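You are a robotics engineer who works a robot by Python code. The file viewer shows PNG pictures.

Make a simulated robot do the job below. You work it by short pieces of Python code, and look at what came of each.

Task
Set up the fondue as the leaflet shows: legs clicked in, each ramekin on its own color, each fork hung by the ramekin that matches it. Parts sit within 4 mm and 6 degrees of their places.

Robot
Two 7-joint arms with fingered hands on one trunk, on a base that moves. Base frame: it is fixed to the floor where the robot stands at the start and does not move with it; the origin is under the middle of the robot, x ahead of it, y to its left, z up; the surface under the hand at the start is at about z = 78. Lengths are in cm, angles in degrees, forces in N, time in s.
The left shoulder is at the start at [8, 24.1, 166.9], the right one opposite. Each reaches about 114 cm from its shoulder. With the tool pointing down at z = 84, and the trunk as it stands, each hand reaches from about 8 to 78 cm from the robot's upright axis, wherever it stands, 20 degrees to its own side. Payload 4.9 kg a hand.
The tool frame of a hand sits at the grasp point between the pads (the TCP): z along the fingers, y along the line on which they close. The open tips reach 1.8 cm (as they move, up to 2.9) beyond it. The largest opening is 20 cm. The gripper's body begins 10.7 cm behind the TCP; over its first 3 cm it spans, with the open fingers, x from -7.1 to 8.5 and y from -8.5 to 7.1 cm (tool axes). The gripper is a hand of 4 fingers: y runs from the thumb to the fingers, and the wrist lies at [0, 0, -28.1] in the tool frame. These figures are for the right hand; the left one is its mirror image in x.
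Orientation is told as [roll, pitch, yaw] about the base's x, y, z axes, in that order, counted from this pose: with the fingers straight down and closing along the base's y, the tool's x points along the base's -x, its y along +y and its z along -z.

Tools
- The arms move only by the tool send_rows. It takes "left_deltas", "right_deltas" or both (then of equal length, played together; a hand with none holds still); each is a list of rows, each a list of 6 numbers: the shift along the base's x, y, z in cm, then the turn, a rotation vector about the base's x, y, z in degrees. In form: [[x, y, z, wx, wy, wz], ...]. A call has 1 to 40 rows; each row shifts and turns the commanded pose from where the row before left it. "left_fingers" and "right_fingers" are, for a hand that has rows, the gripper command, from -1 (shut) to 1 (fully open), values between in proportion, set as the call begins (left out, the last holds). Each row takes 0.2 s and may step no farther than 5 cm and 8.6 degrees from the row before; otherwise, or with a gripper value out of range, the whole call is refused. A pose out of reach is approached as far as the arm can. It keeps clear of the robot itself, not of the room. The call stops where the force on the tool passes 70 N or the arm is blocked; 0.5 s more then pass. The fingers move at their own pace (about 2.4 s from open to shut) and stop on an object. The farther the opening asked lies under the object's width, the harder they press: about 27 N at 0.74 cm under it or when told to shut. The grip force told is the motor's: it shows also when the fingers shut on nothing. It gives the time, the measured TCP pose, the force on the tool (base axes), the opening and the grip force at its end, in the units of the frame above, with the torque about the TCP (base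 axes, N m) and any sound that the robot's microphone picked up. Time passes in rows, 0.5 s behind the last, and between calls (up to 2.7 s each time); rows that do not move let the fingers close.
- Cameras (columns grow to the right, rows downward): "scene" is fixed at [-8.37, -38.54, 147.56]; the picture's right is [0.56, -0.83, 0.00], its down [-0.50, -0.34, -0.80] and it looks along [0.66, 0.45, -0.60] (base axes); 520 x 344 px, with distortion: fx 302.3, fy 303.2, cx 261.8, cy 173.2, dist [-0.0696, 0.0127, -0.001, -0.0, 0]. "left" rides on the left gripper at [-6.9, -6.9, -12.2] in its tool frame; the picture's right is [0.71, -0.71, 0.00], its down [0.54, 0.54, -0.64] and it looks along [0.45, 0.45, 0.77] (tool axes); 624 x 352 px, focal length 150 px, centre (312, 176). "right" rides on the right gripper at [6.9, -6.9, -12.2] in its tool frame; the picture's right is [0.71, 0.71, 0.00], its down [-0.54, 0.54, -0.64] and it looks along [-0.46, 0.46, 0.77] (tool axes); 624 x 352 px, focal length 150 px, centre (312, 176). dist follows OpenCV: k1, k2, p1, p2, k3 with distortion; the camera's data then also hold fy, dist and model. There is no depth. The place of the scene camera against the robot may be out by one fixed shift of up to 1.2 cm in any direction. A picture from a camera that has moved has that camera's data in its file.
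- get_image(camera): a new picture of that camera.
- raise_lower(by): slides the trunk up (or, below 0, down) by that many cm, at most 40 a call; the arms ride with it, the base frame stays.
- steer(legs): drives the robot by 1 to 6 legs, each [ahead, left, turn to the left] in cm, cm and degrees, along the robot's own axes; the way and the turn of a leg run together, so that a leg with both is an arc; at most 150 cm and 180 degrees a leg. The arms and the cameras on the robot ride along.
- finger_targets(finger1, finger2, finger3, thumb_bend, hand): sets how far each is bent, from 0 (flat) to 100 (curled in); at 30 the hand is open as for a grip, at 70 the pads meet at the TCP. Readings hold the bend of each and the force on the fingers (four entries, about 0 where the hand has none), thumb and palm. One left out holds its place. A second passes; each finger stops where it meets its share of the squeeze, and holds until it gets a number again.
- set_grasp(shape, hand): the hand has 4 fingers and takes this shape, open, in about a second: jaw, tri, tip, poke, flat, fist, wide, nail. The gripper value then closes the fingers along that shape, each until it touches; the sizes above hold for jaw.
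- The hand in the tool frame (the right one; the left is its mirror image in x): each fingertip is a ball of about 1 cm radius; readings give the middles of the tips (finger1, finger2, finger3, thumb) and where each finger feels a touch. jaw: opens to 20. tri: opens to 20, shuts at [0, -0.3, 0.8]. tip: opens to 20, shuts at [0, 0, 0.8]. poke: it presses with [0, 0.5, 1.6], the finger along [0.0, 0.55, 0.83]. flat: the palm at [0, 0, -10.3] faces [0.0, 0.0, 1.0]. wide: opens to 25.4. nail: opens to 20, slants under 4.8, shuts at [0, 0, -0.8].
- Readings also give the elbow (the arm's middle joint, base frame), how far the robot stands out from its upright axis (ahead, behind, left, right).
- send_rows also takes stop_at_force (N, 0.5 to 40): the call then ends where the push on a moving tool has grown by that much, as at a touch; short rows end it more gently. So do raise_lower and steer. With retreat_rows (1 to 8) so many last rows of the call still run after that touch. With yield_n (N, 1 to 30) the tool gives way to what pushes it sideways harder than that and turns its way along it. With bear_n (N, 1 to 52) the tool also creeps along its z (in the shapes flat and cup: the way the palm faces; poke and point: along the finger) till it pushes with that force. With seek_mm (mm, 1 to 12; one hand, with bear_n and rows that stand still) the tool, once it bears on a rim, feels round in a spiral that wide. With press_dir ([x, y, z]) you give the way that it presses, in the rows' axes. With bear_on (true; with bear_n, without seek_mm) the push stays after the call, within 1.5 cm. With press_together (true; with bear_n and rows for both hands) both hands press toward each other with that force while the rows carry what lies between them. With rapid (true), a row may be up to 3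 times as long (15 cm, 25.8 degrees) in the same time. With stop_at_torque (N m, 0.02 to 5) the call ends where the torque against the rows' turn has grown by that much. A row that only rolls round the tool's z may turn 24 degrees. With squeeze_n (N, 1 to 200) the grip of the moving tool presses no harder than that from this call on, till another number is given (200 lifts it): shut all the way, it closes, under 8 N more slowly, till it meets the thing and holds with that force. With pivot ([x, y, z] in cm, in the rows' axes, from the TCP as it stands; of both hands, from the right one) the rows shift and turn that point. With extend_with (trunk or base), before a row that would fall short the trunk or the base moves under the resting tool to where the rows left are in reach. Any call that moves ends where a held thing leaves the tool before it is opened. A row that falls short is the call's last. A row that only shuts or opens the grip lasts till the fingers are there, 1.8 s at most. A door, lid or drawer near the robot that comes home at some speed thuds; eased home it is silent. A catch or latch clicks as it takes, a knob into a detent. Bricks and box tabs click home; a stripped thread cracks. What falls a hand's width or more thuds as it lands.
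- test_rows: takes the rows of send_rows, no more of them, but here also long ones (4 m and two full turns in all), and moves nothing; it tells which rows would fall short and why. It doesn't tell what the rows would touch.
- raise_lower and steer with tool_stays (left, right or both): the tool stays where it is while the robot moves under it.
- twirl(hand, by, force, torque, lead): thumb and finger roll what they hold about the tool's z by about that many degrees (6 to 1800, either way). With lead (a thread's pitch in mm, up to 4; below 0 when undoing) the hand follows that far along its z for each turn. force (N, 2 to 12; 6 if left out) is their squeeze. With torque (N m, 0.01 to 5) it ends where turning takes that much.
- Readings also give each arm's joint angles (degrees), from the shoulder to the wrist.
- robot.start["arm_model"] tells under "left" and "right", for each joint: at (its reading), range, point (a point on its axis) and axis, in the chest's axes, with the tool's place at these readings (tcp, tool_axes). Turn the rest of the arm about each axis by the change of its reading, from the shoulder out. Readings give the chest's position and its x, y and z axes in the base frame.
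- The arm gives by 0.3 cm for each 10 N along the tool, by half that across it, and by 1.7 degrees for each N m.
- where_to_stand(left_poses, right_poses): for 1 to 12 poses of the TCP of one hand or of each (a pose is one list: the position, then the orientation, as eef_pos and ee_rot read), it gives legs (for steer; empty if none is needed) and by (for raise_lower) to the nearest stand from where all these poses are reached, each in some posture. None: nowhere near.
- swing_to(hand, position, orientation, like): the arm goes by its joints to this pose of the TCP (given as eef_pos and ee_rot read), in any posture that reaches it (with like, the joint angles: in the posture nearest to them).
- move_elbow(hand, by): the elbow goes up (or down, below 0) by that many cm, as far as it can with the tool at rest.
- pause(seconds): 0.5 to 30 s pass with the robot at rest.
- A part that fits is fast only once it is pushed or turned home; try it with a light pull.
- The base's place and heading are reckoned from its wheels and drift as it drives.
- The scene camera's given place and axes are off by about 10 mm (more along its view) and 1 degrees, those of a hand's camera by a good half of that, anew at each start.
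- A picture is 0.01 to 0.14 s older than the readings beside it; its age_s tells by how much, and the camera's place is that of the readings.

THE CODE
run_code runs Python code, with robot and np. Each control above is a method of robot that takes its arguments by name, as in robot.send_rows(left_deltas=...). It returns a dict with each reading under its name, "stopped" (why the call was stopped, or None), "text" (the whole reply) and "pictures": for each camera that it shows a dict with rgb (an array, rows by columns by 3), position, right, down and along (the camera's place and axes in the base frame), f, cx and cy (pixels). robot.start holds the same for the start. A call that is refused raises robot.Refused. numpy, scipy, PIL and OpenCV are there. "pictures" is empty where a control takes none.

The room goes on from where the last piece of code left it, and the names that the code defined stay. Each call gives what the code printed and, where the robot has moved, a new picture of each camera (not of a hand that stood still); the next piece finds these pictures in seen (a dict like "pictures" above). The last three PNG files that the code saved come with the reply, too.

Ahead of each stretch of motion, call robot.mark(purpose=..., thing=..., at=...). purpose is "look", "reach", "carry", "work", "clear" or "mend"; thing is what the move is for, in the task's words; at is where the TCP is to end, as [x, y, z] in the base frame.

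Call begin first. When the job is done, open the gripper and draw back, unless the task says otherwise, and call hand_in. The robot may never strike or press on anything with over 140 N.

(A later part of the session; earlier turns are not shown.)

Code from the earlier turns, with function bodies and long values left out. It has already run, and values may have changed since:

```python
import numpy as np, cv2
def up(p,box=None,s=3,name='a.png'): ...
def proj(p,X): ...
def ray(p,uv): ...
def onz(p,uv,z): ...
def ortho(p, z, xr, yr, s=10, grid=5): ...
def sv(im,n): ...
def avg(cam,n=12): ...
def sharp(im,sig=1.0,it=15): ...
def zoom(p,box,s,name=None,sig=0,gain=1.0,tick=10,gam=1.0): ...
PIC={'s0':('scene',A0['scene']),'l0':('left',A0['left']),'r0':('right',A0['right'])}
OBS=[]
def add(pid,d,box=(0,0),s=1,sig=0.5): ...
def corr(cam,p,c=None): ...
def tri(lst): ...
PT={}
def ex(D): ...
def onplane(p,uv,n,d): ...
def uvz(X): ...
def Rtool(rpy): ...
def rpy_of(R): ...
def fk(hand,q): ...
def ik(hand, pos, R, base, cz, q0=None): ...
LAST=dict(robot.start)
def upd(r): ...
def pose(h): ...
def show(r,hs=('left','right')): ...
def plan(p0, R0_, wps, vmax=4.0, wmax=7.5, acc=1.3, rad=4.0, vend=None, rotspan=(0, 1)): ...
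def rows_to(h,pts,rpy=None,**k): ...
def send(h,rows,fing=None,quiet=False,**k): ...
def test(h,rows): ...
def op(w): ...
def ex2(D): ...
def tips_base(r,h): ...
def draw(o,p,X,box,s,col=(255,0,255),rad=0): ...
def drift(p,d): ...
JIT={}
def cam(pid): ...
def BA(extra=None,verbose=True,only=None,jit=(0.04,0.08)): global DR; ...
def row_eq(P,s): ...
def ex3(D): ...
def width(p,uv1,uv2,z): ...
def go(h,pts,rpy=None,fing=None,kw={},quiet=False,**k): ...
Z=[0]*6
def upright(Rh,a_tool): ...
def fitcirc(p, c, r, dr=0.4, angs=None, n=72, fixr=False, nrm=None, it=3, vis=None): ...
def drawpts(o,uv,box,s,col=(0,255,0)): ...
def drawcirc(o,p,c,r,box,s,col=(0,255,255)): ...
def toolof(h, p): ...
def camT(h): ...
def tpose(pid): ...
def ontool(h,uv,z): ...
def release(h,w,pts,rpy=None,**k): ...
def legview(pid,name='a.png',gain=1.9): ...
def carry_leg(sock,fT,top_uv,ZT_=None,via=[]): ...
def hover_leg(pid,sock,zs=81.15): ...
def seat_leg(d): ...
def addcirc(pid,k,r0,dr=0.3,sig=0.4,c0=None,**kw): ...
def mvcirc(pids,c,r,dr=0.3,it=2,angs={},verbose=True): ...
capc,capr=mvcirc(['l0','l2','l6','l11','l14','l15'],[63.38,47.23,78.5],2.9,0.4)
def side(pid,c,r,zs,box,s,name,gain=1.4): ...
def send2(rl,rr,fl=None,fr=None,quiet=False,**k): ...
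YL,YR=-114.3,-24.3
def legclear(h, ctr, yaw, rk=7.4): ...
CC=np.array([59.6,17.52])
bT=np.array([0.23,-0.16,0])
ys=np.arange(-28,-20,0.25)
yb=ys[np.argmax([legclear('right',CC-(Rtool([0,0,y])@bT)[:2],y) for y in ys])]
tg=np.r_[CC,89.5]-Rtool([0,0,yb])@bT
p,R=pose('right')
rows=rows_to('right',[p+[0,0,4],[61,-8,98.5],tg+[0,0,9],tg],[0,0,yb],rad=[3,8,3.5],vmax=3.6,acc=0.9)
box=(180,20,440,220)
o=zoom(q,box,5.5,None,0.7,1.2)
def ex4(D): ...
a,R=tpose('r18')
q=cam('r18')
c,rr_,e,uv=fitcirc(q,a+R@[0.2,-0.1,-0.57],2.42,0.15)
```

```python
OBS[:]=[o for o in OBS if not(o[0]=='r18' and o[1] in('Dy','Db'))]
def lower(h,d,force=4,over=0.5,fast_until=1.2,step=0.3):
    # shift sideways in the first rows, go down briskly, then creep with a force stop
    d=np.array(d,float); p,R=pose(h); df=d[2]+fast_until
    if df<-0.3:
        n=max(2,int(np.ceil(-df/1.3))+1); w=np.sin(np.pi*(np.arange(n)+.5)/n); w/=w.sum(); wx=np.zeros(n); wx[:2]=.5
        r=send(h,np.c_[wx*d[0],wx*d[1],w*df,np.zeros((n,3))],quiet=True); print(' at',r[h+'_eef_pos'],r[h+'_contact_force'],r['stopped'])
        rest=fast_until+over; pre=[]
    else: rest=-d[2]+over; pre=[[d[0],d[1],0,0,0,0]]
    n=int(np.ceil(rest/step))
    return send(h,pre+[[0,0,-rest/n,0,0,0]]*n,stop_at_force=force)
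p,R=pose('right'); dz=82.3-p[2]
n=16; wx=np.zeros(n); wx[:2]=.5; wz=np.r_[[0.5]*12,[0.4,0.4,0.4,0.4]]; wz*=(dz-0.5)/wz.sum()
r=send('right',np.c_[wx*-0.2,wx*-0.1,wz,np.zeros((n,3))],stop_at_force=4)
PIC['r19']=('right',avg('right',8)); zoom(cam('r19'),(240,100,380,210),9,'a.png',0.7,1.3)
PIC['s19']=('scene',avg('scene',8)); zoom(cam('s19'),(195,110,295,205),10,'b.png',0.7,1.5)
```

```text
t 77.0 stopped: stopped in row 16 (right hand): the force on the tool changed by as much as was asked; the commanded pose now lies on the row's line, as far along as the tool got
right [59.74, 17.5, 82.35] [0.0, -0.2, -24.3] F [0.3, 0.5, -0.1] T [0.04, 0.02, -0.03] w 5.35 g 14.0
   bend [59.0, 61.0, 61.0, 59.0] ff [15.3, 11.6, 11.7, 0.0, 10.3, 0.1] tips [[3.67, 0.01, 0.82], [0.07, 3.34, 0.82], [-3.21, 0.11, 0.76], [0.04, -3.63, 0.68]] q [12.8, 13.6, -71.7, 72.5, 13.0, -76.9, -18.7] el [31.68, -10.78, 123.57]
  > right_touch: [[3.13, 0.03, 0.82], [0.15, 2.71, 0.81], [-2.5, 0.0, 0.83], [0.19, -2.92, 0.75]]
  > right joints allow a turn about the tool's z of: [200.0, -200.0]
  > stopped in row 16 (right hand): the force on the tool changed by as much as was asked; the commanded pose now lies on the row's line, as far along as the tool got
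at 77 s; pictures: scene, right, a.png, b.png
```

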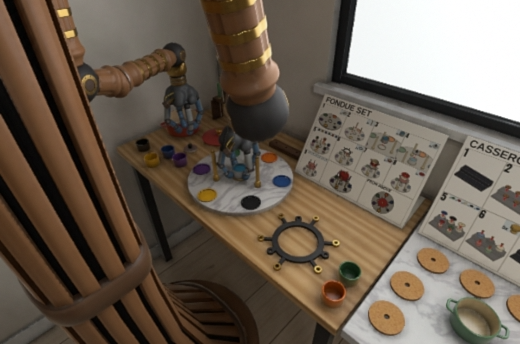

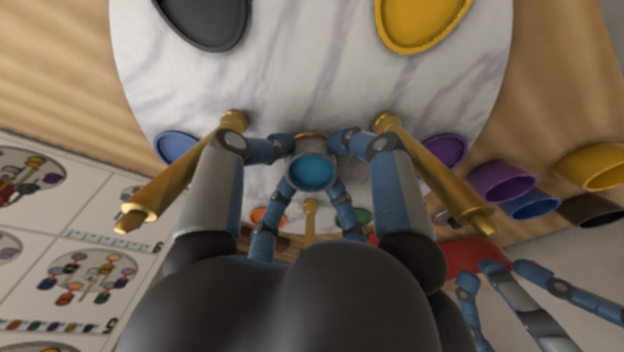

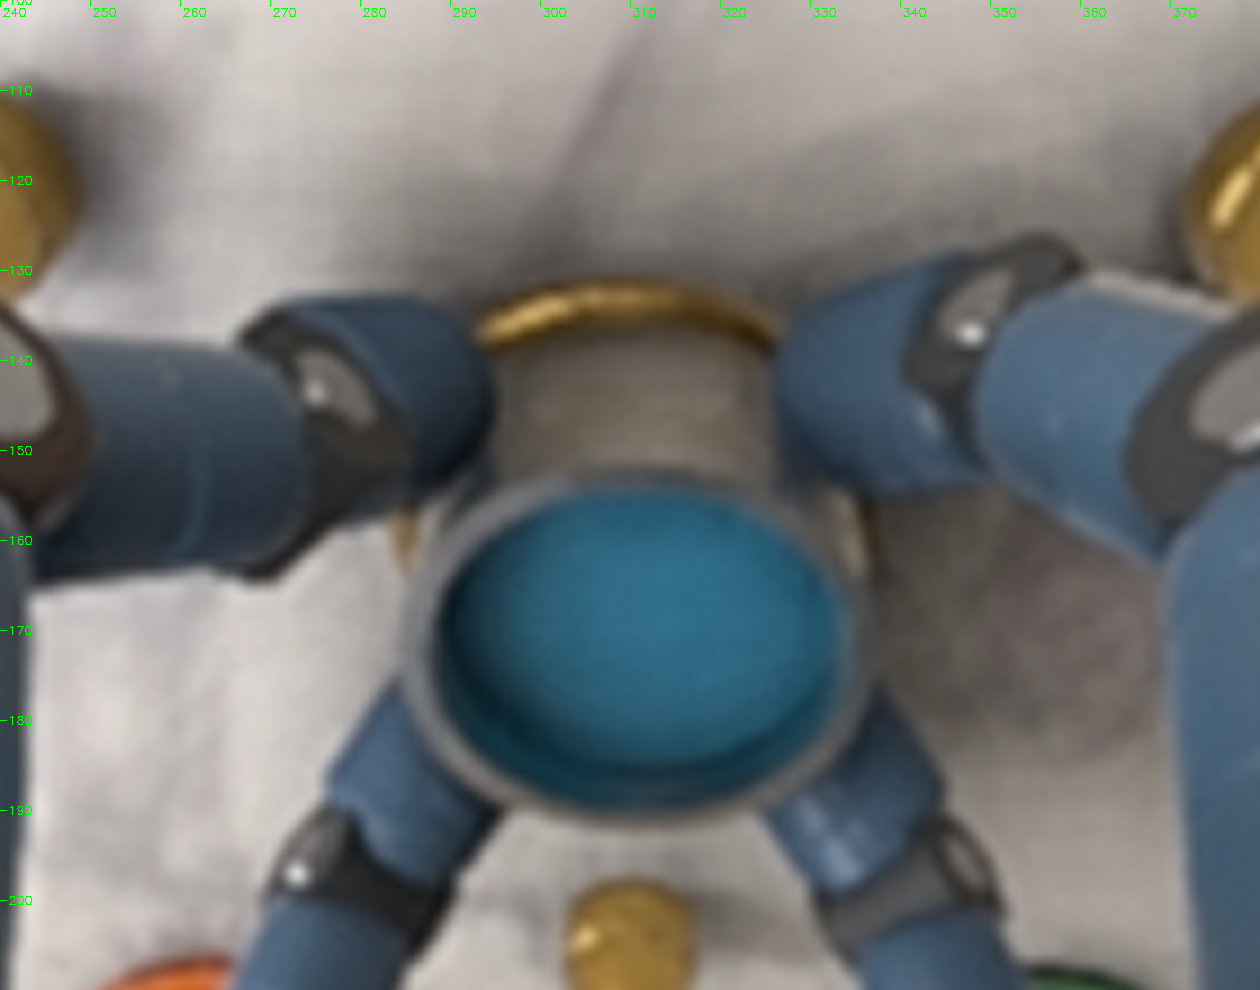

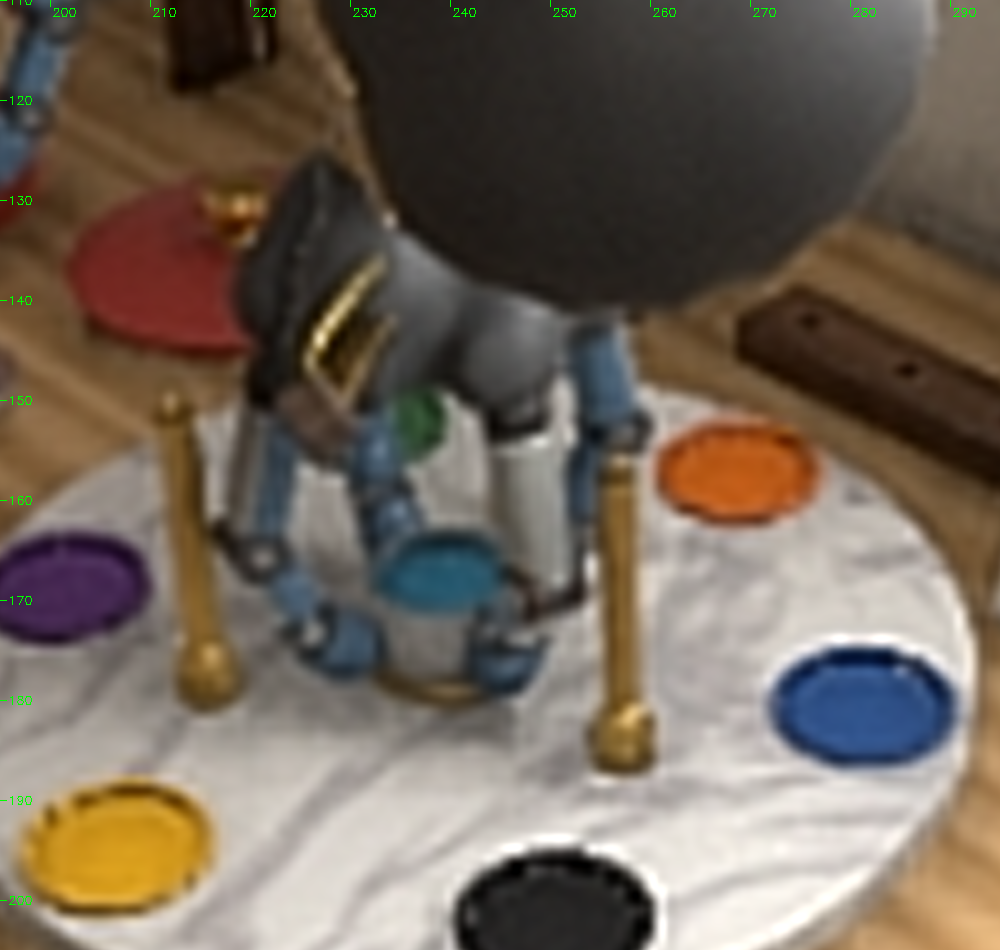

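```python
p,R=pose('right')
robot.mark(purpose='clear',thing='burner',at=(p+[0,0,13]).tolist())
r=send('right',[Z],op(6.9),quiet=True); print(r['right_fingertips'],r['right_contact_force'])
tg=np.r_[PT['Rg'][:2],88]
rr=rows_to('right',[p+[0,0,15.5],[52,-5,97],tg+[0,0,5],tg],[0,0,-53],rad=[4,6,3],rotspan=(0.3,0.9),acc=1.0,vmax=3.8)
q=cam('l16'); a,R=tpose('l16'); c,*_=fitcirc(q,capc,2.9,0.4); d=c-a; print(d)
pl,_=pose('left'); tl=np.r_[pl[:2]+d[:2],80.65]; print(tl)
rl=rows_to('left',[tl],[0,0,YL],vmax=1.6,acc=0.5); rl=np.r_[np.zeros((len(rr)-len(rl),6)),rl]
robot.mark(purpose='reach',thing='burner cap (left hand), green ramekin (right hand)',at=tl.tolist())
r=send2(rl,rr)
PIC['l20']=('left',avg('left',6)); q=cam('l20'); a,R=tpose('l20')
box=(260,120,370,210); o=zoom(q,box,10,None,0,1.6); draw(o,q,a+np.array(LAST['left_fingertips'])@R.T,box,10,rad=1)
drawcirc(o,q,np.r_[capc[:2],80.3],0.88,box,10); drawcirc(o,q,capc,2.9,box,10); sv(o,'a.png'); print(a)
```

```text
[[4.38, 0.0, 0.8], [-0.04, 4.34, 0.83], [-4.34, 0.05, 0.75], [0.12, -4.41, 0.79]] [-0.4, 0.6, 0.2]
[ -0.05461794  -0.03044647 -10.48110095]
[63.32538206 47.51955353 80.65      ]
t 84.7 stopped: None
left [63.43, 47.45, 80.68] [0.5, 0.0, -114.5] F [-0.9, 0.0, 5.4] T [-0.03, 0.02, 0.01] w 3.76 g 0.1
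   bend [63.0, 62.0, 63.0, 62.0] ff [3.1, 0.0, 2.3, 0.0, 0.0, 0.1] tips [[-2.87, -0.05, 0.8], [-0.05, 2.94, 0.92], [2.77, 0.06, 0.78], [0.02, -3.0, 0.72]] q [21.5, -7.2, 1.9, 84.6, 0.5, -77.1, -39.4] el [25.09, 37.31, 121.89]
right [42.42, -30.84, 87.92] [0.2, 0.0, -52.5] F [-1.1, -0.6, 0.8] T [0.03, 0.01, 0.05] w 6.94 g 0.1
   bend [56.0, 56.0, 56.0, 56.0] ff [0.0, 0.1, 0.1, 0.1, 0.1, 0.1] tips [[4.38, 0.0, 0.8], [-0.04, 4.34, 0.83], [-4.34, 0.05, 0.75], [0.12, -4.41, 0.79]] q [15.5, -18.7, 12.3, 104.1, 4.0, -85.8, -73.5] el [9.25, -6.5, 122.91]
  > left_touch: [[-2.65, -0.14, 1.96], -, [2.68, -0.48, 2.01], -]
  > left joints allow a turn about the tool's z of: [130.0, -210.0]
  > right joints allow a turn about the tool's z of: [280.0, -180.0]
[63.36054529 47.31555902 80.89586916]
at 85 s; pictures: scene, right, left, a.png
```

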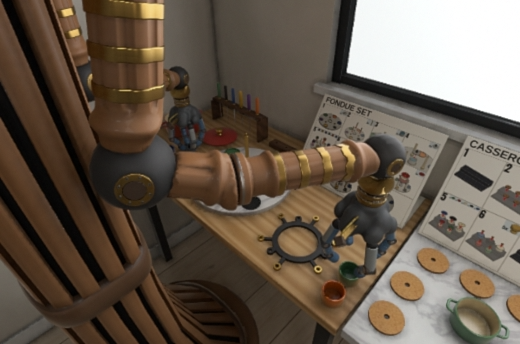

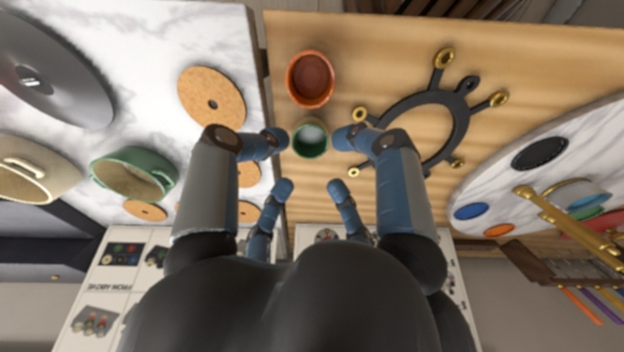

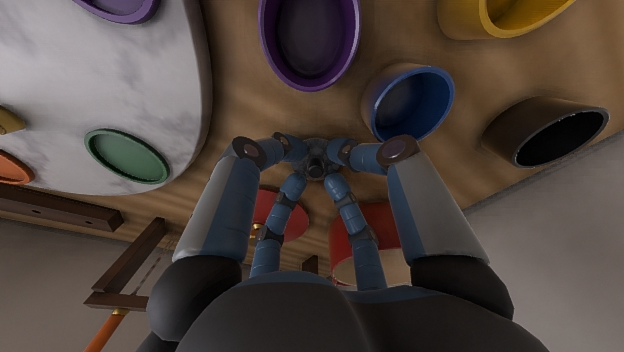

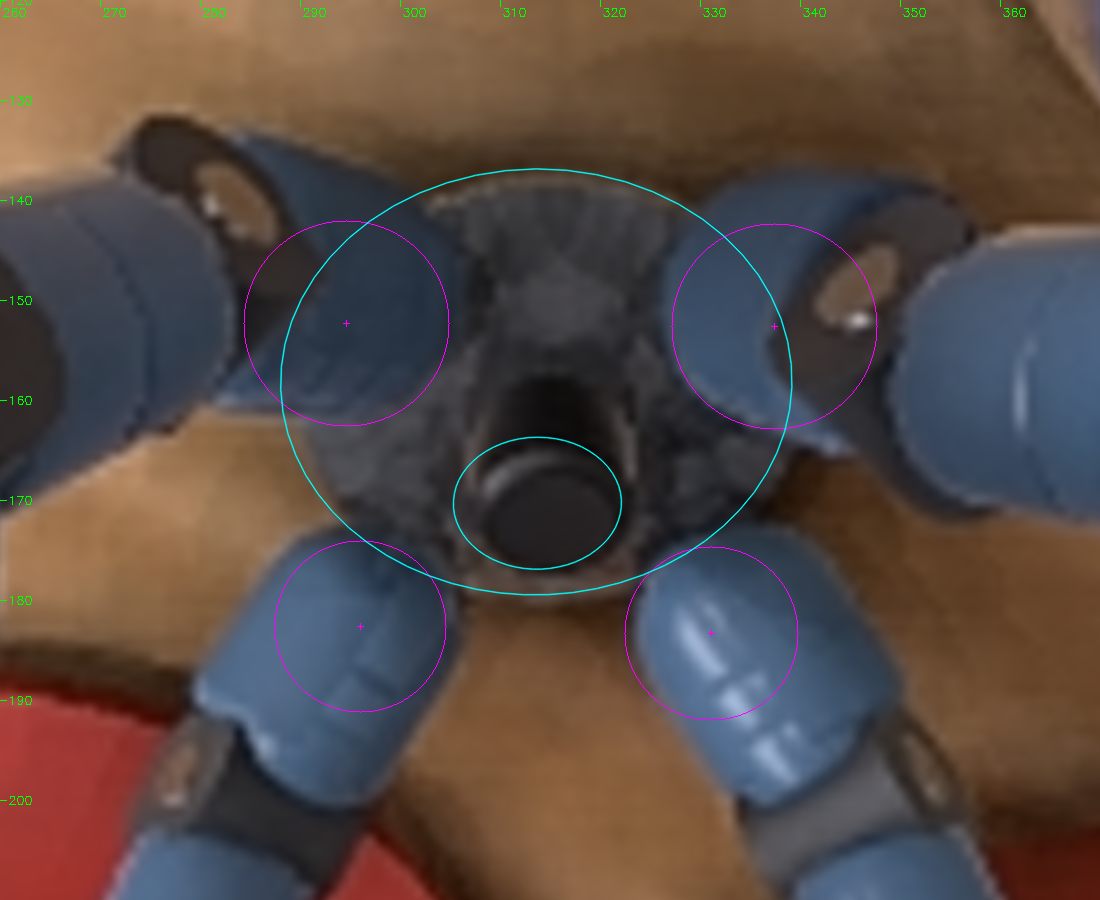

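```python
r=send('left',[[0,0,0.3,0,0,0],Z,Z],-1,squeeze_n=12)
PIC['l21']=('left',avg('left',6)); q=cam('l21'); a,R=tpose('l21')
o=zoom(q,box,10,None,0,1.6); sv(o,'a.png')
```

```text
t 85.8 stopped: None
left [63.29, 47.4, 81.11] [0.2, 0.0, -114.6] F [-0.9, 0.1, 3.7] T [0.01, -0.02, -0.02] w 1.06 g 5.8
   bend [66.0, 67.0, 67.0, 68.0] ff [2.5, 2.9, 3.2, 0.1, 2.2, 0.0] tips [[-1.77, -0.06, 0.86], [-0.08, 1.7, 0.91], [1.58, 0.01, 0.89], [0.08, -1.74, 0.94]] q [21.5, -7.4, 1.9, 85.2, 0.5, -77.5, -39.4] el [24.73, 37.61, 121.86]
  > left_mean force: [-0.1, -0.09, 2.3]
  > left_touch: [[-1.11, -0.11, 1.13], [0.01, 1.0, 1.23], [0.99, -0.13, 1.28], [-0.06, -0.84, 0.92]]
  > right_mean force: [-0.1, 0.38, -0.03]
  > left joints allow a turn about the tool's z of: [130.0, -210.0]
at 86 s; pictures: scene, left, a.png
```

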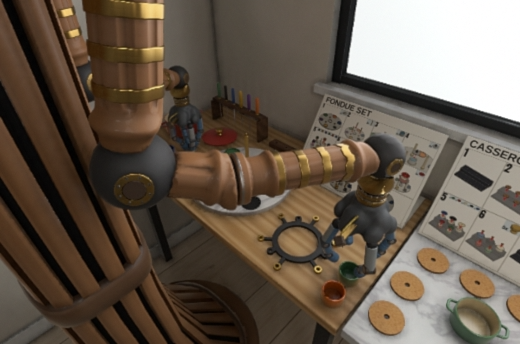

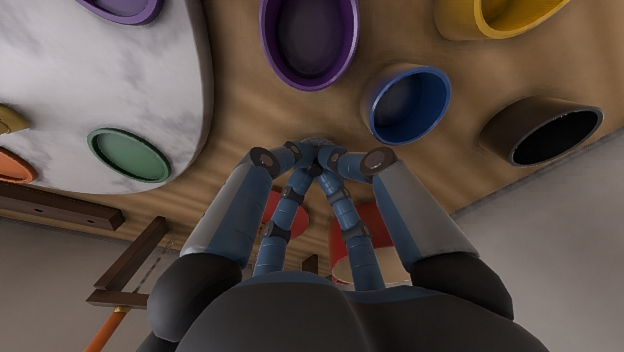

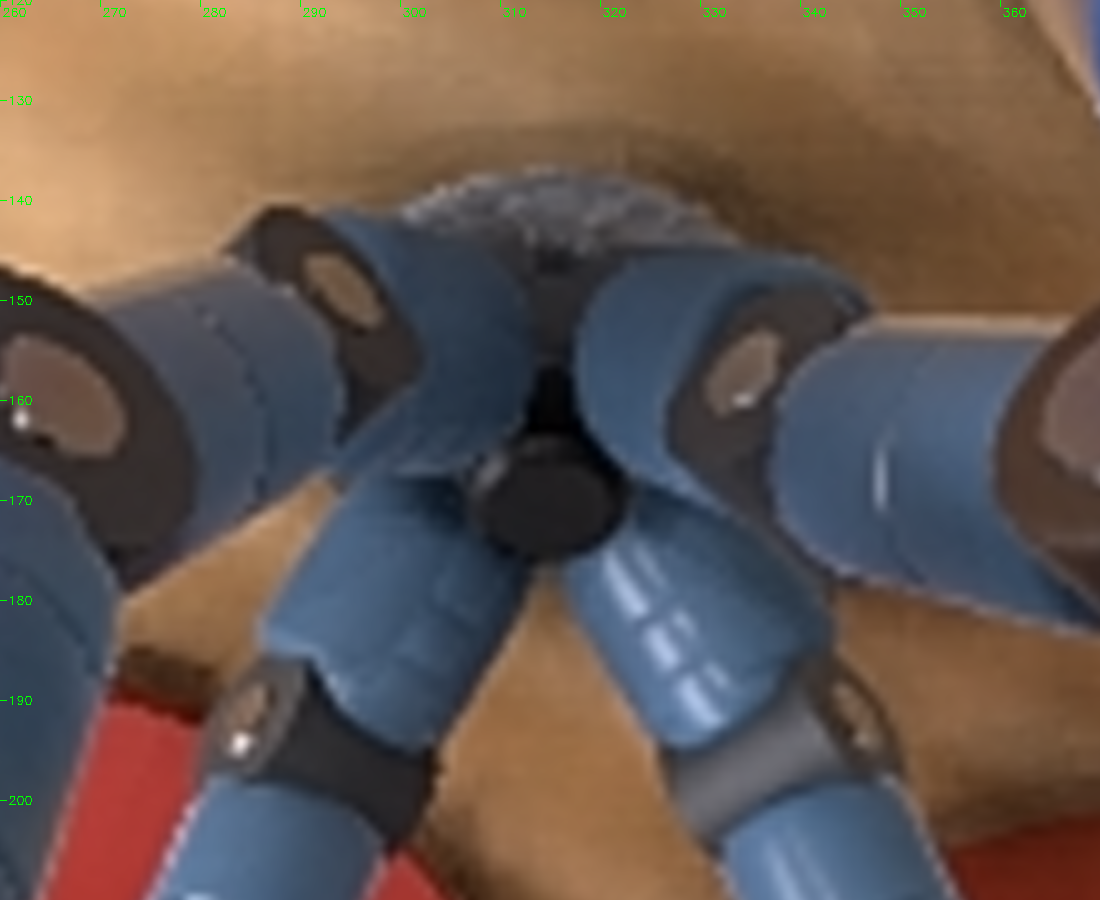

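```python
p,R=pose('left'); BUp=np.array([59.55,17.5,82.9])
tg=np.r_[BUp[:2],87.5]
robot.mark(purpose='carry',thing='burner cap',at=[59.55,17.5,85.6])
r=go('left',[p+[0,0,6],[61,29,97.5],tg+[0,0,10],tg],[0,0,YL],rad=[3,5,3.5],vmax=3.3,acc=0.8)
PIC['l22']=('left',avg('left',8)); q=cam('l22'); a,R=tpose('l22')
box=(270,105,360,190); o=zoom(q,box,12,None,0,1.4)
drawcirc(o,q,BUp,2.8,box,12); drawcirc(o,q,np.r_[CC,79.8],3.3,box,12,(255,0,255)); sv(o,'a.png'); print(a)
```

```text
t 90.0 stopped: None
left [59.62, 17.39, 87.37] [-0.3, 0.1, -114.6] F [-0.3, 0.1, -1.4] T [0.01, 0.0, 0.02] w 1.34 g 12.5
   bend [68.0, 68.0, 68.0, 67.0] ff [12.4, 10.9, 12.6, 0.0, 9.8, 0.1] tips [[-1.63, -0.12, 0.78], [-0.04, 1.49, 0.71], [1.53, 0.0, 0.86], [0.02, -1.51, 0.85]] q [5.9, -9.1, -24.2, 94.9, -3.8, -86.8, 2.4] el [23.13, 36.22, 122.25]
  > left_touch: [[-0.92, -0.09, 0.75], [0.0, 0.85, 0.86], [0.83, -0.1, 0.93], [-0.03, -0.93, 0.79]]
  > left joints allow a turn about the tool's z of: [180.0, -230.0]
[59.63367736 17.31471652 87.29867554]
at 90 s; pictures: scene, left, a.png
```

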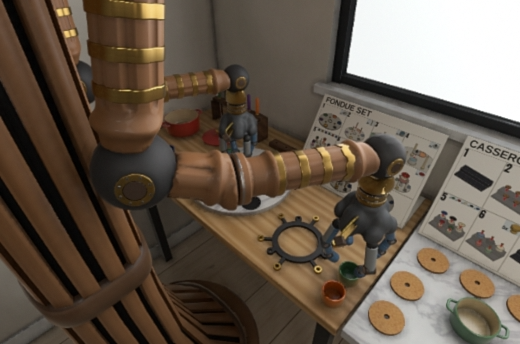

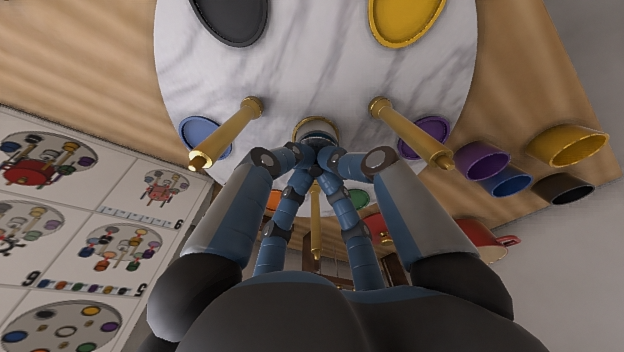

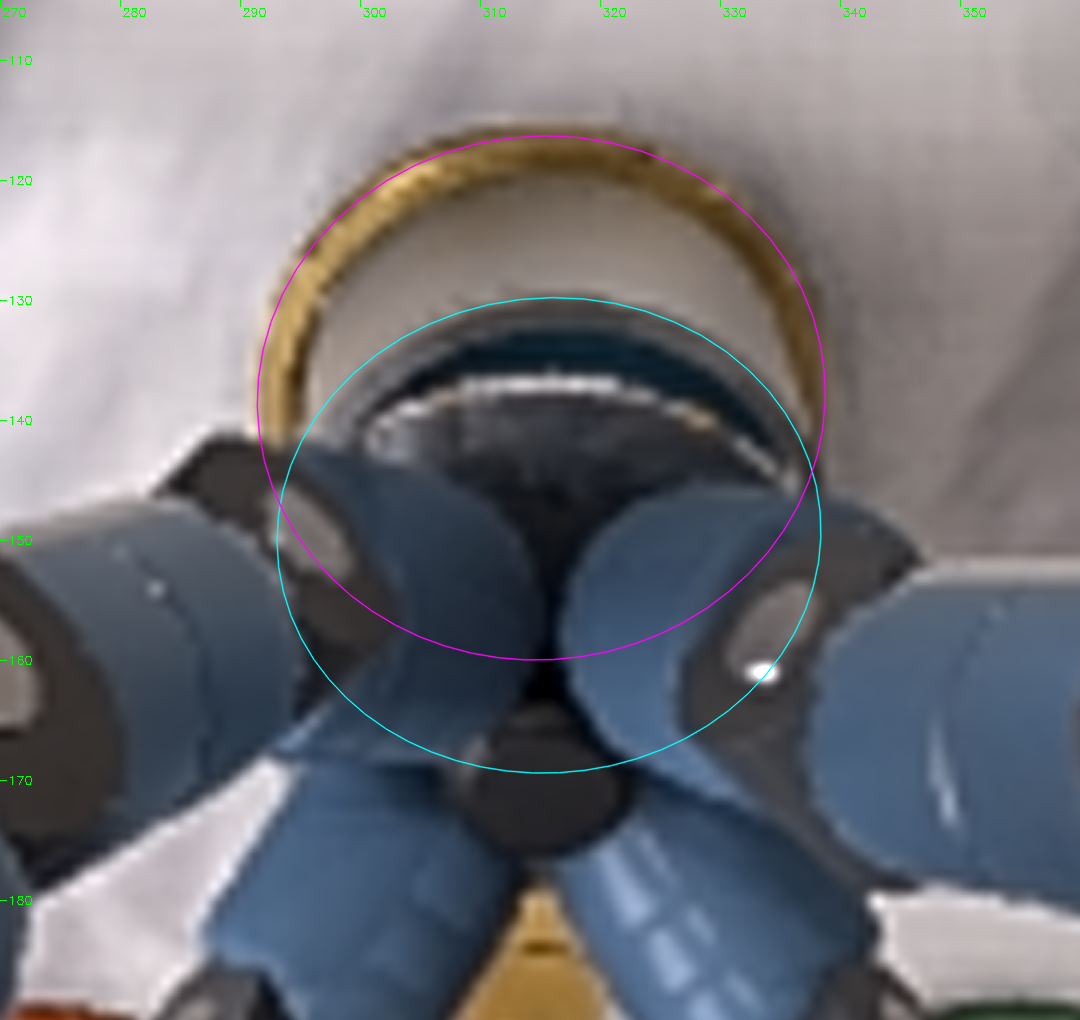

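```python
cb,rb,e,uv=fitcirc(q,BUp,2.4,0.2,angs=np.arange(155,255,3),fixr=True); print('burner',cb.round(2),e)
cc,rc,e,uv=fitcirc(q,a+R@[-0.04,-0.01,2.55],2.9,0.2,angs=np.arange(165,245,3),fixr=True); print('cap',cc.round(2),e,((cc-a)@R).round(2))
ck,rk,e,uv=fitcirc(q,a+R@[-0.04,-0.01,0.65],0.88,0.2,angs=np.arange(-60,100,5),fixr=True); print('knob',ck.round(2),e,((ck-a)@R).round(2))
cen=a+R@[-0.05,-0.01,2.55]; d=cb-cen; print(d)
p,_=pose('left')
r=lower('left',[d[0],d[1],85.65-p[2]],force=4,fast_until=2.5,step=0.25)
PIC['l23']=('left',avg('left',8)); zoom(cam('l23'),box,12,'a.png',0,1.4)
PIC['r23']=('right',avg('right',8)); zoom(cam('r23'),(520,150,624,240),10,'b.png',0.7,1.6)
```

```text
burner [59.42 17.58 82.9 ] 0.01443555398037355
cap [59.6  17.37 84.75] 0.013130056316323913 [ 0.03 -0.05  2.55]
knob [59.64 17.34 86.65] 0.015434076251817141 [0.02 0.   0.65]
[-0.17531972  0.29565534 -1.84866863]
t 92.5 stopped: stopped in row 10 (left hand): the force on the tool changed by as much as was asked; the commanded pose now lies on the row's line, as far along as the tool got
left [59.6, 17.74, 85.77] [-0.4, 0.0, -114.0] F [0.0, 0.1, -0.5] T [-0.03, 0.0, 0.01] w 1.35 g 11.9
   bend [67.0, 68.0, 68.0, 67.0] ff [13.2, 12.1, 12.8, 0.0, 10.4, 0.1] tips [[-1.63, -0.12, 0.78], [-0.04, 1.49, 0.71], [1.53, 0.0, 0.86], [0.03, -1.65, 0.74]] q [6.1, -9.1, -23.8, 92.7, -3.7, -84.6, 2.4] el [23.13, 36.22, 122.25]
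  > left_touch: [[-0.96, -0.16, 0.88], [-0.03, 0.85, 0.74], [0.83, -0.14, 0.76], [0.0, -0.89, 0.64]]
  > left joints allow a turn about the tool's z of: [180.0, -230.0]
  > stopped in row 10 (left hand): the force on the tool changed by as much as was asked; the commanded pose now lies on the row's line, as far along as the tool got
at 92 s; pictures: scene, left, a.png, b.png
```

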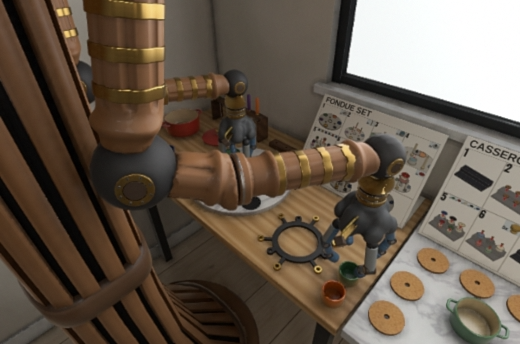

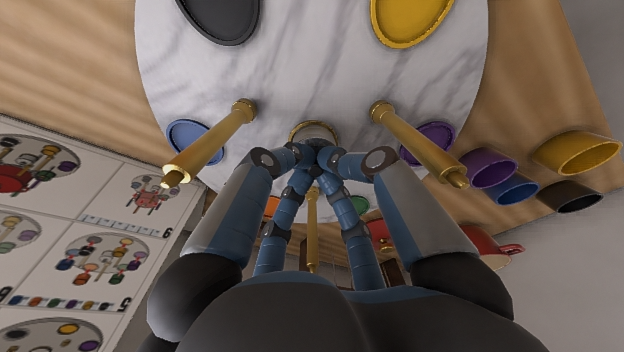

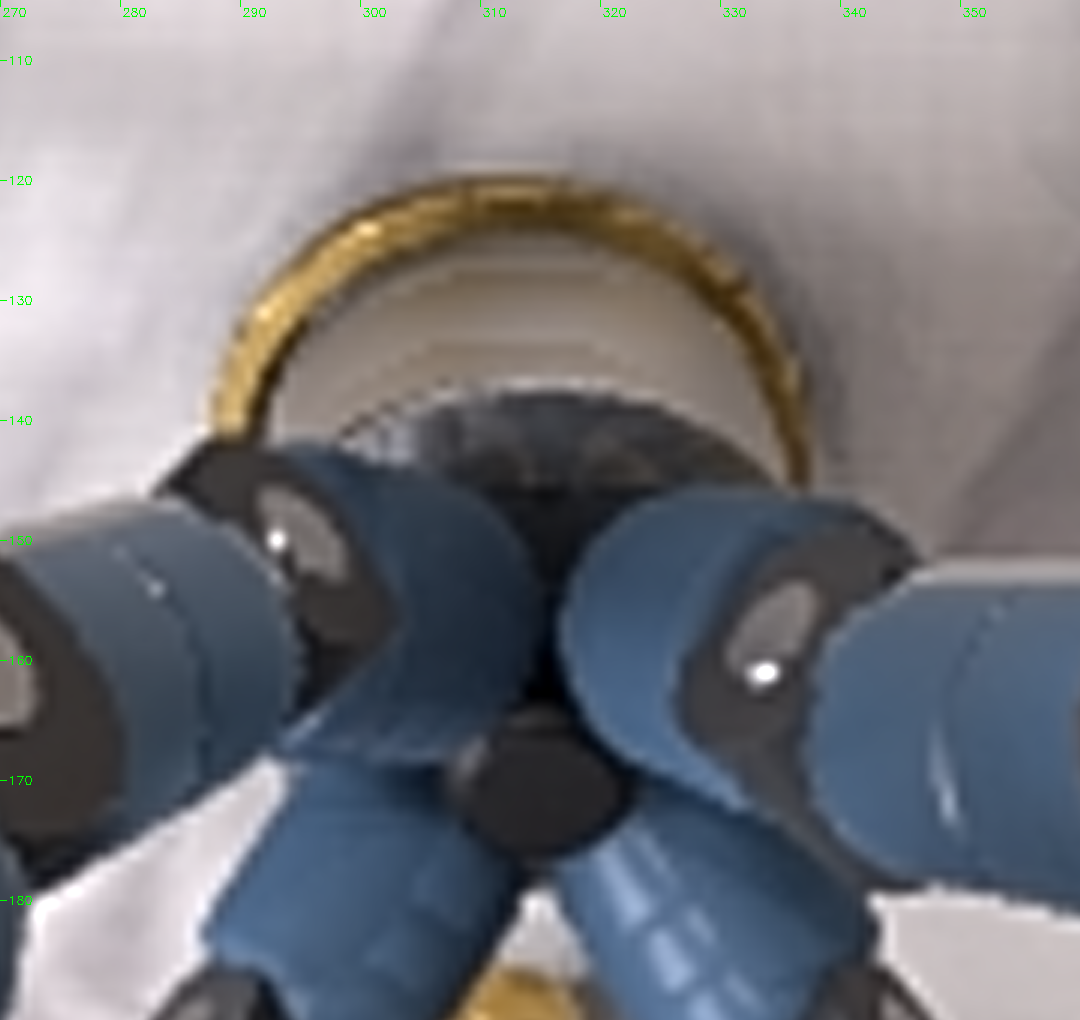

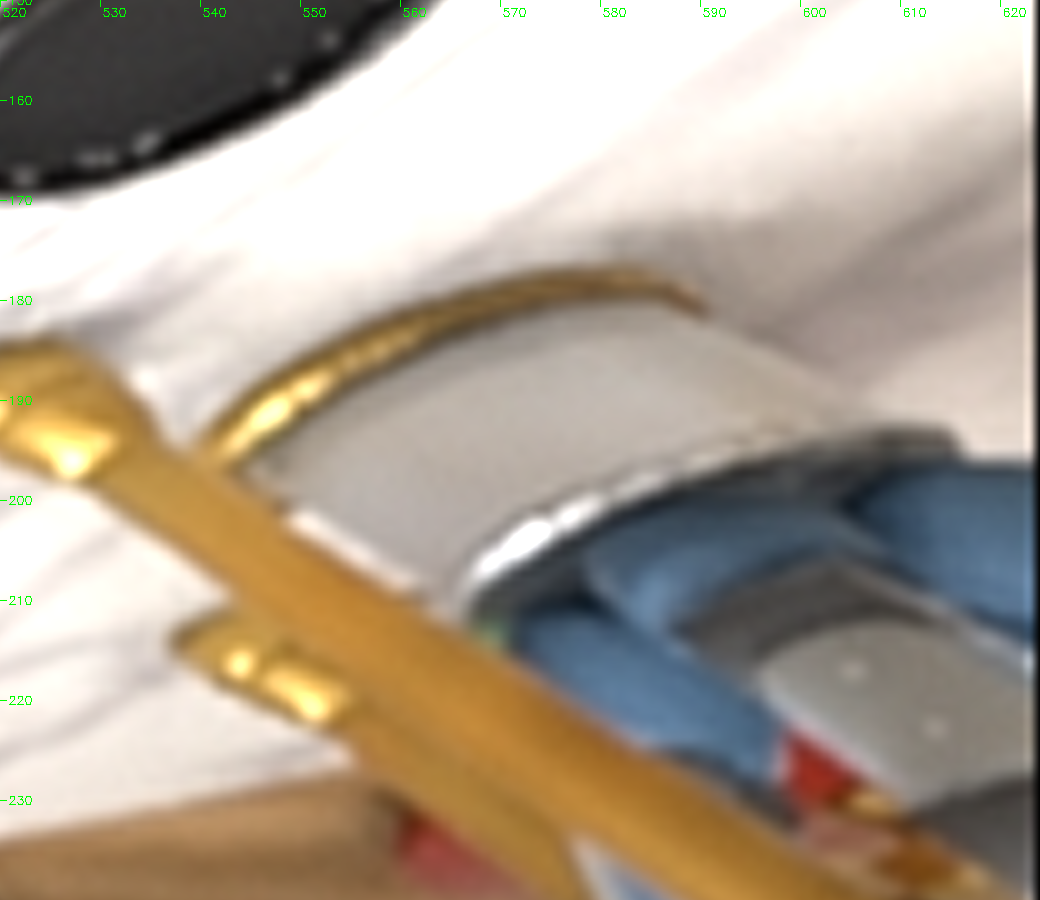

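```python
robot.mark(purpose='work',thing='burner cap',at=[59.6,17.55,85.6])
r=send('left',[[0.03,-0.1,0,0,0,0],[0.03,-0.1,0,0,0,0]]+[[0,0,-0.13,0,0,0]]*7,stop_at_force=4)
PIC['l24']=('left',avg('left',8)); zoom(cam('l24'),box,12,'a.png',0,1.4)
PIC['r24']=('right',avg('right',8)); zoom(cam('r24'),(520,150,624,240),10,'b.png',0.7,1.3)
```

```text
t 93.8 stopped: stopped in row 4 (left hand): the force on the tool changed by as much as was asked; the commanded pose now lies on the row's line, as far along as the tool got
left [59.44, 17.48, 85.76] [-0.3, 0.1, -113.9] F [0.7, -0.4, -0.2] T [0.04, -0.01, 0.02] w 1.35 g 12.4
   bend [68.0, 68.0, 68.0, 67.0] ff [13.0, 12.3, 13.0, 0.1, 10.4, 0.0] tips [[-1.63, -0.12, 0.78], [-0.04, 1.49, 0.71], [1.53, 0.0, 0.86], [0.03, -1.65, 0.74]] q [6.0, -8.9, -24.0, 92.5, -3.7, -84.6, 2.8] el [23.25, 36.17, 122.06]
  > left_touch: [[-1.03, -0.03, 0.88], [0.04, 0.88, 0.79], [0.75, -0.14, 0.91], [-0.03, -0.9, 0.73]]
  > left joints allow a turn about the tool's z of: [180.0, -230.0]
  > stopped in row 4 (left hand): the force on the tool changed by as much as was asked; the commanded pose now lies on the row's line, as far along as the tool got
at 94 s; pictures: scene, a.png, b.png
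```

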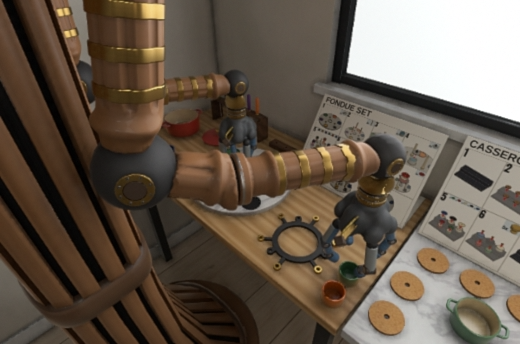

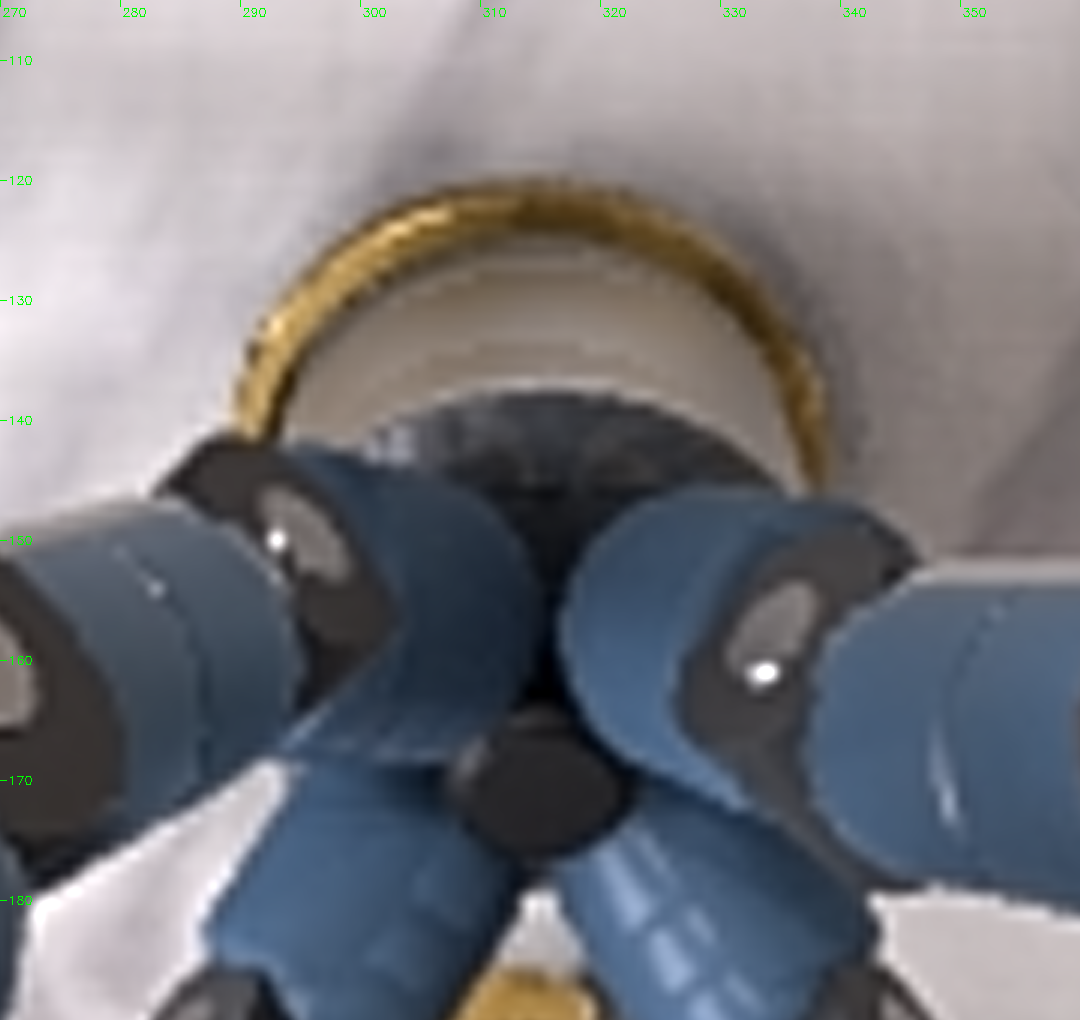

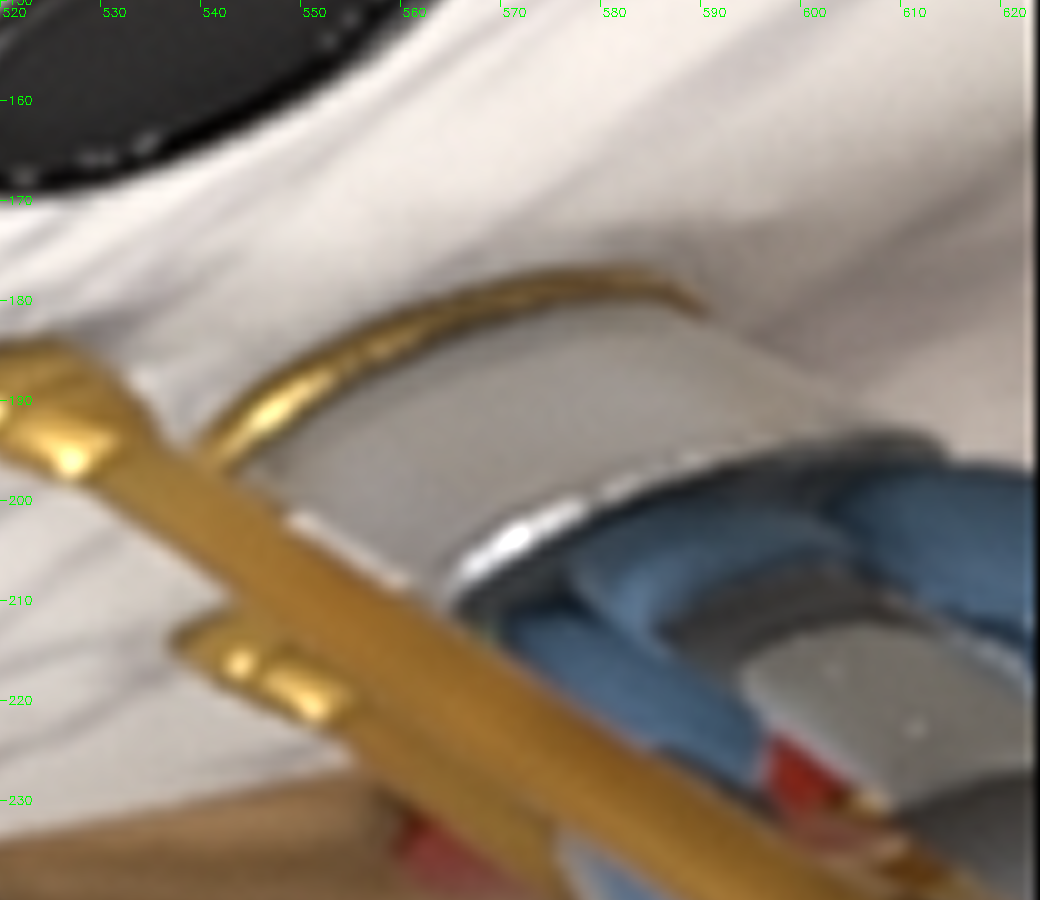

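```python
RAM={}
tiles=[]
for k,pids in dict(Rp=['l0','l2','l6','l16','l22'],Rb=['l0','l2','l6','l16','l20'],Ry=['l0','l2','l6','l22'],Rk=['l0','l2','l16','l20'],Rg=['r1','r23','s0'],Ro=['r1','r23','s0']).items():
    print(k,end=' '); RAM[k],rr_=mvcirc(pids,PT[k],2.7,0.25)
def tile(pid,c,rs,zs,half=4.5,n=380,gain=1.5):
    q=cam(pid); A=np.linspace(0,6.3,30); P=np.r_[np.c_[c[0]+half*np.cos(A),c[1]+half*np.sin(A),0*A+zs[0]],np.c_[c[0]+half*np.cos(A),c[1]+half*np.sin(A),0*A+zs[-1]]]
    uv=proj(q,P); m=(uv.max(0)+uv.min(0))/2; w=(uv.max(0)-uv.min(0)).max()/2; b=(m[0]-w,m[1]-w,m[0]+w,m[1]+w); s=n/(2*w)
    o=zoom(q,b,s,None,0,gain,tick=0)
    for r_,z in zip(rs,zs): drawcirc(o,q,np.r_[c[:2],z],r_,b,s)
    return cv2.resize(o,(n,n))
T1=[tile(p_,RAM[k],[2.8,2.5],[81.2,77.8],3.6) for p_,k in [('l16','Rp'),('l6','Rp'),('l16','Rb'),('l22','Ry')]]
T2=[tile(p_,RAM[k],[2.8,2.5],[81.2,77.8],3.6) for p_,k in [('l20','Rk'),('l16','Rk'),('r23','Rg'),('r23','Ro')]]
sv(np.vstack([np.hstack(T1),np.hstack(T2)]),'a.png')
```

```text
Rp [53.89 43.07 81.24] 2.48 [('l0', [53.91, 42.99], np.float64(2.48), np.float64(0.048)), ('l2', [53.85, 43.01], np.float64(2.47), np.float64(0.048)), ('l6', [53.93, 43.04], np.float64(2.48), np.float64(0.019)), ('l16', [53.87, 43.23], np.float64(2.47), np.float64(0.012)), ('l22', [53.88, 43.12], np.float64(2.58), np.float64(0.068))]
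Rb [55.22 51.38 81.27] 2.47 [('l0', [55.2, 51.36], np.float64(2.45), np.float64(0.029)), ('l2', [55.16, 51.38], np.float64(2.45), np.float64(0.034)), ('l6', [55.23, 51.42], np.float64(2.47), np.float64(0.017)), ('l16', [55.13, 51.48], np.float64(2.5), np.float64(0.019)), ('l20', [55.34, 51.54], np.float64(2.66), np.float64(0.039))]
Ry [47.6  52.42 81.04] 2.57 [('l0', [47.64, 52.47], np.float64(2.63), np.float64(0.048)), ('l2', [47.7, 52.33], np.float64(2.63), np.float64(0.073)), ('l6', [47.63, 52.39], np.float64(2.5), np.float64(0.015)), ('l22', [47.52, 52.39], np.float64(2.51), np.float64(0.044))]
Rk [52.75 64.42 81.33] 2.5599999999999996 [('l0', [52.68, 64.45], np.float64(2.5), np.float64(0.049)), ('l2', [52.79, 64.36], np.float64(2.55), np.float64(0.041)), ('l16', [52.74, 64.52], np.float64(2.57), np.float64(0.041)), ('l20', [52.8, 64.34], np.float64(2.6), np.float64(0.04))]
Rg [ 42.76 -30.83  81.14] 2.49 [('r1', [42.79, -30.73], np.float64(2.42), np.float64(0.026)), ('r23', [42.83, -30.9], np.float64(2.51), np.float64(0.039)), ('s0', [42.9, -30.79], np.float64(2.49), np.float64(0.03))]
Ro [ 35.19 -29.73  80.92] 2.46 [('r1', [35.23, -29.65], np.float64(2.4), np.float64(0.015)), ('r23', [35.2, -29.77], np.float64(2.46), np.float64(0.009)), ('s0', [35.04, -29.81], np.float64(2.57), np.float64(0.051))]
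at 94 s; pictures: a.png
```

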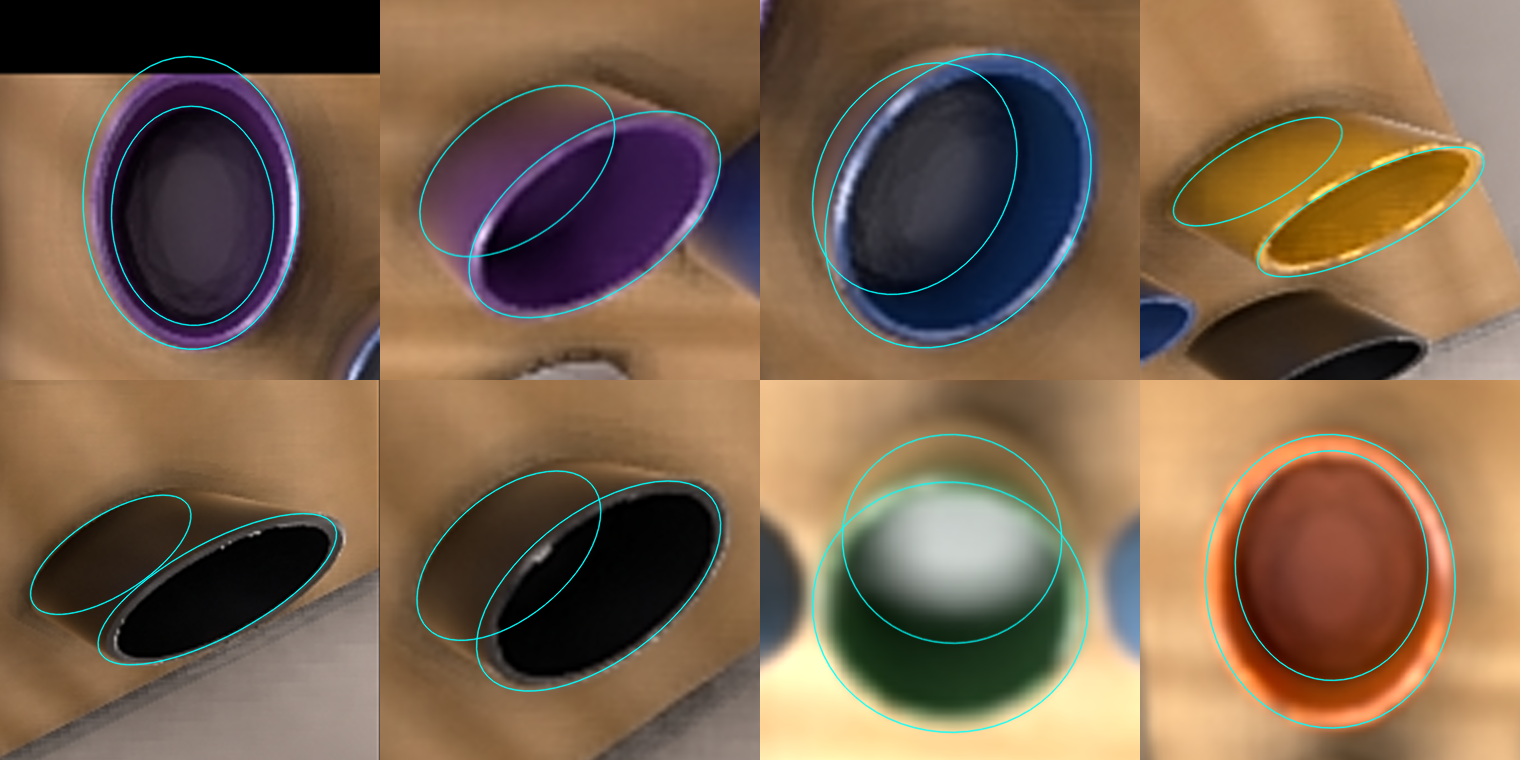

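```python
ZG=80.8
p,R=pose('left')
robot.mark(purpose='clear',thing='burner cap',at=(p+[0,0,10]).tolist())
r=send('left',[Z],op(3.4),quiet=True)
r=go('left',[p+[0,0,4.0]],vmax=2,acc=1.0,quiet=True) if False else None
tl=np.r_[RAM['Rp'][:2],ZG]; tr=np.r_[RAM['Rg'][:2],ZG]
rl=rows_to('left',[p+[0,0,11.5],[55.5,36,96.5],tl+[0,0,10],tl],[0,0,-144],rad=[3.5,4,4],rotspan=(0.32,0.8),vmax=3.3,acc=0.9)
print(len(rl)); print((p+np.cumsum(rl[:,:3],0)).round(1))
```

```text
19
[[59.4 17.5 86.2]
 [59.4 17.5 87.4]
 [59.4 17.5 89.4]
 [59.4 17.5 92.3]
 [59.4 17.7 95.4]
 [58.9 20.1 97.1]
 [58.2 23.1 97. ]
 [57.6 26.2 96.9]
 [56.9 29.3 96.8]
 [56.3 32.3 96.6]
 [55.6 35.3 96.1]
 [55.  38.1 94.7]
 [54.5 40.5 92.8]
 [54.1 42.3 90.3]
 [53.9 43.  87.3]
 [53.9 43.1 84.4]
 [53.9 43.1 82.4]
 [53.9 43.1 81.2]
 [53.9 43.1 80.8]]
at 95 s; pictures: scene, left
```

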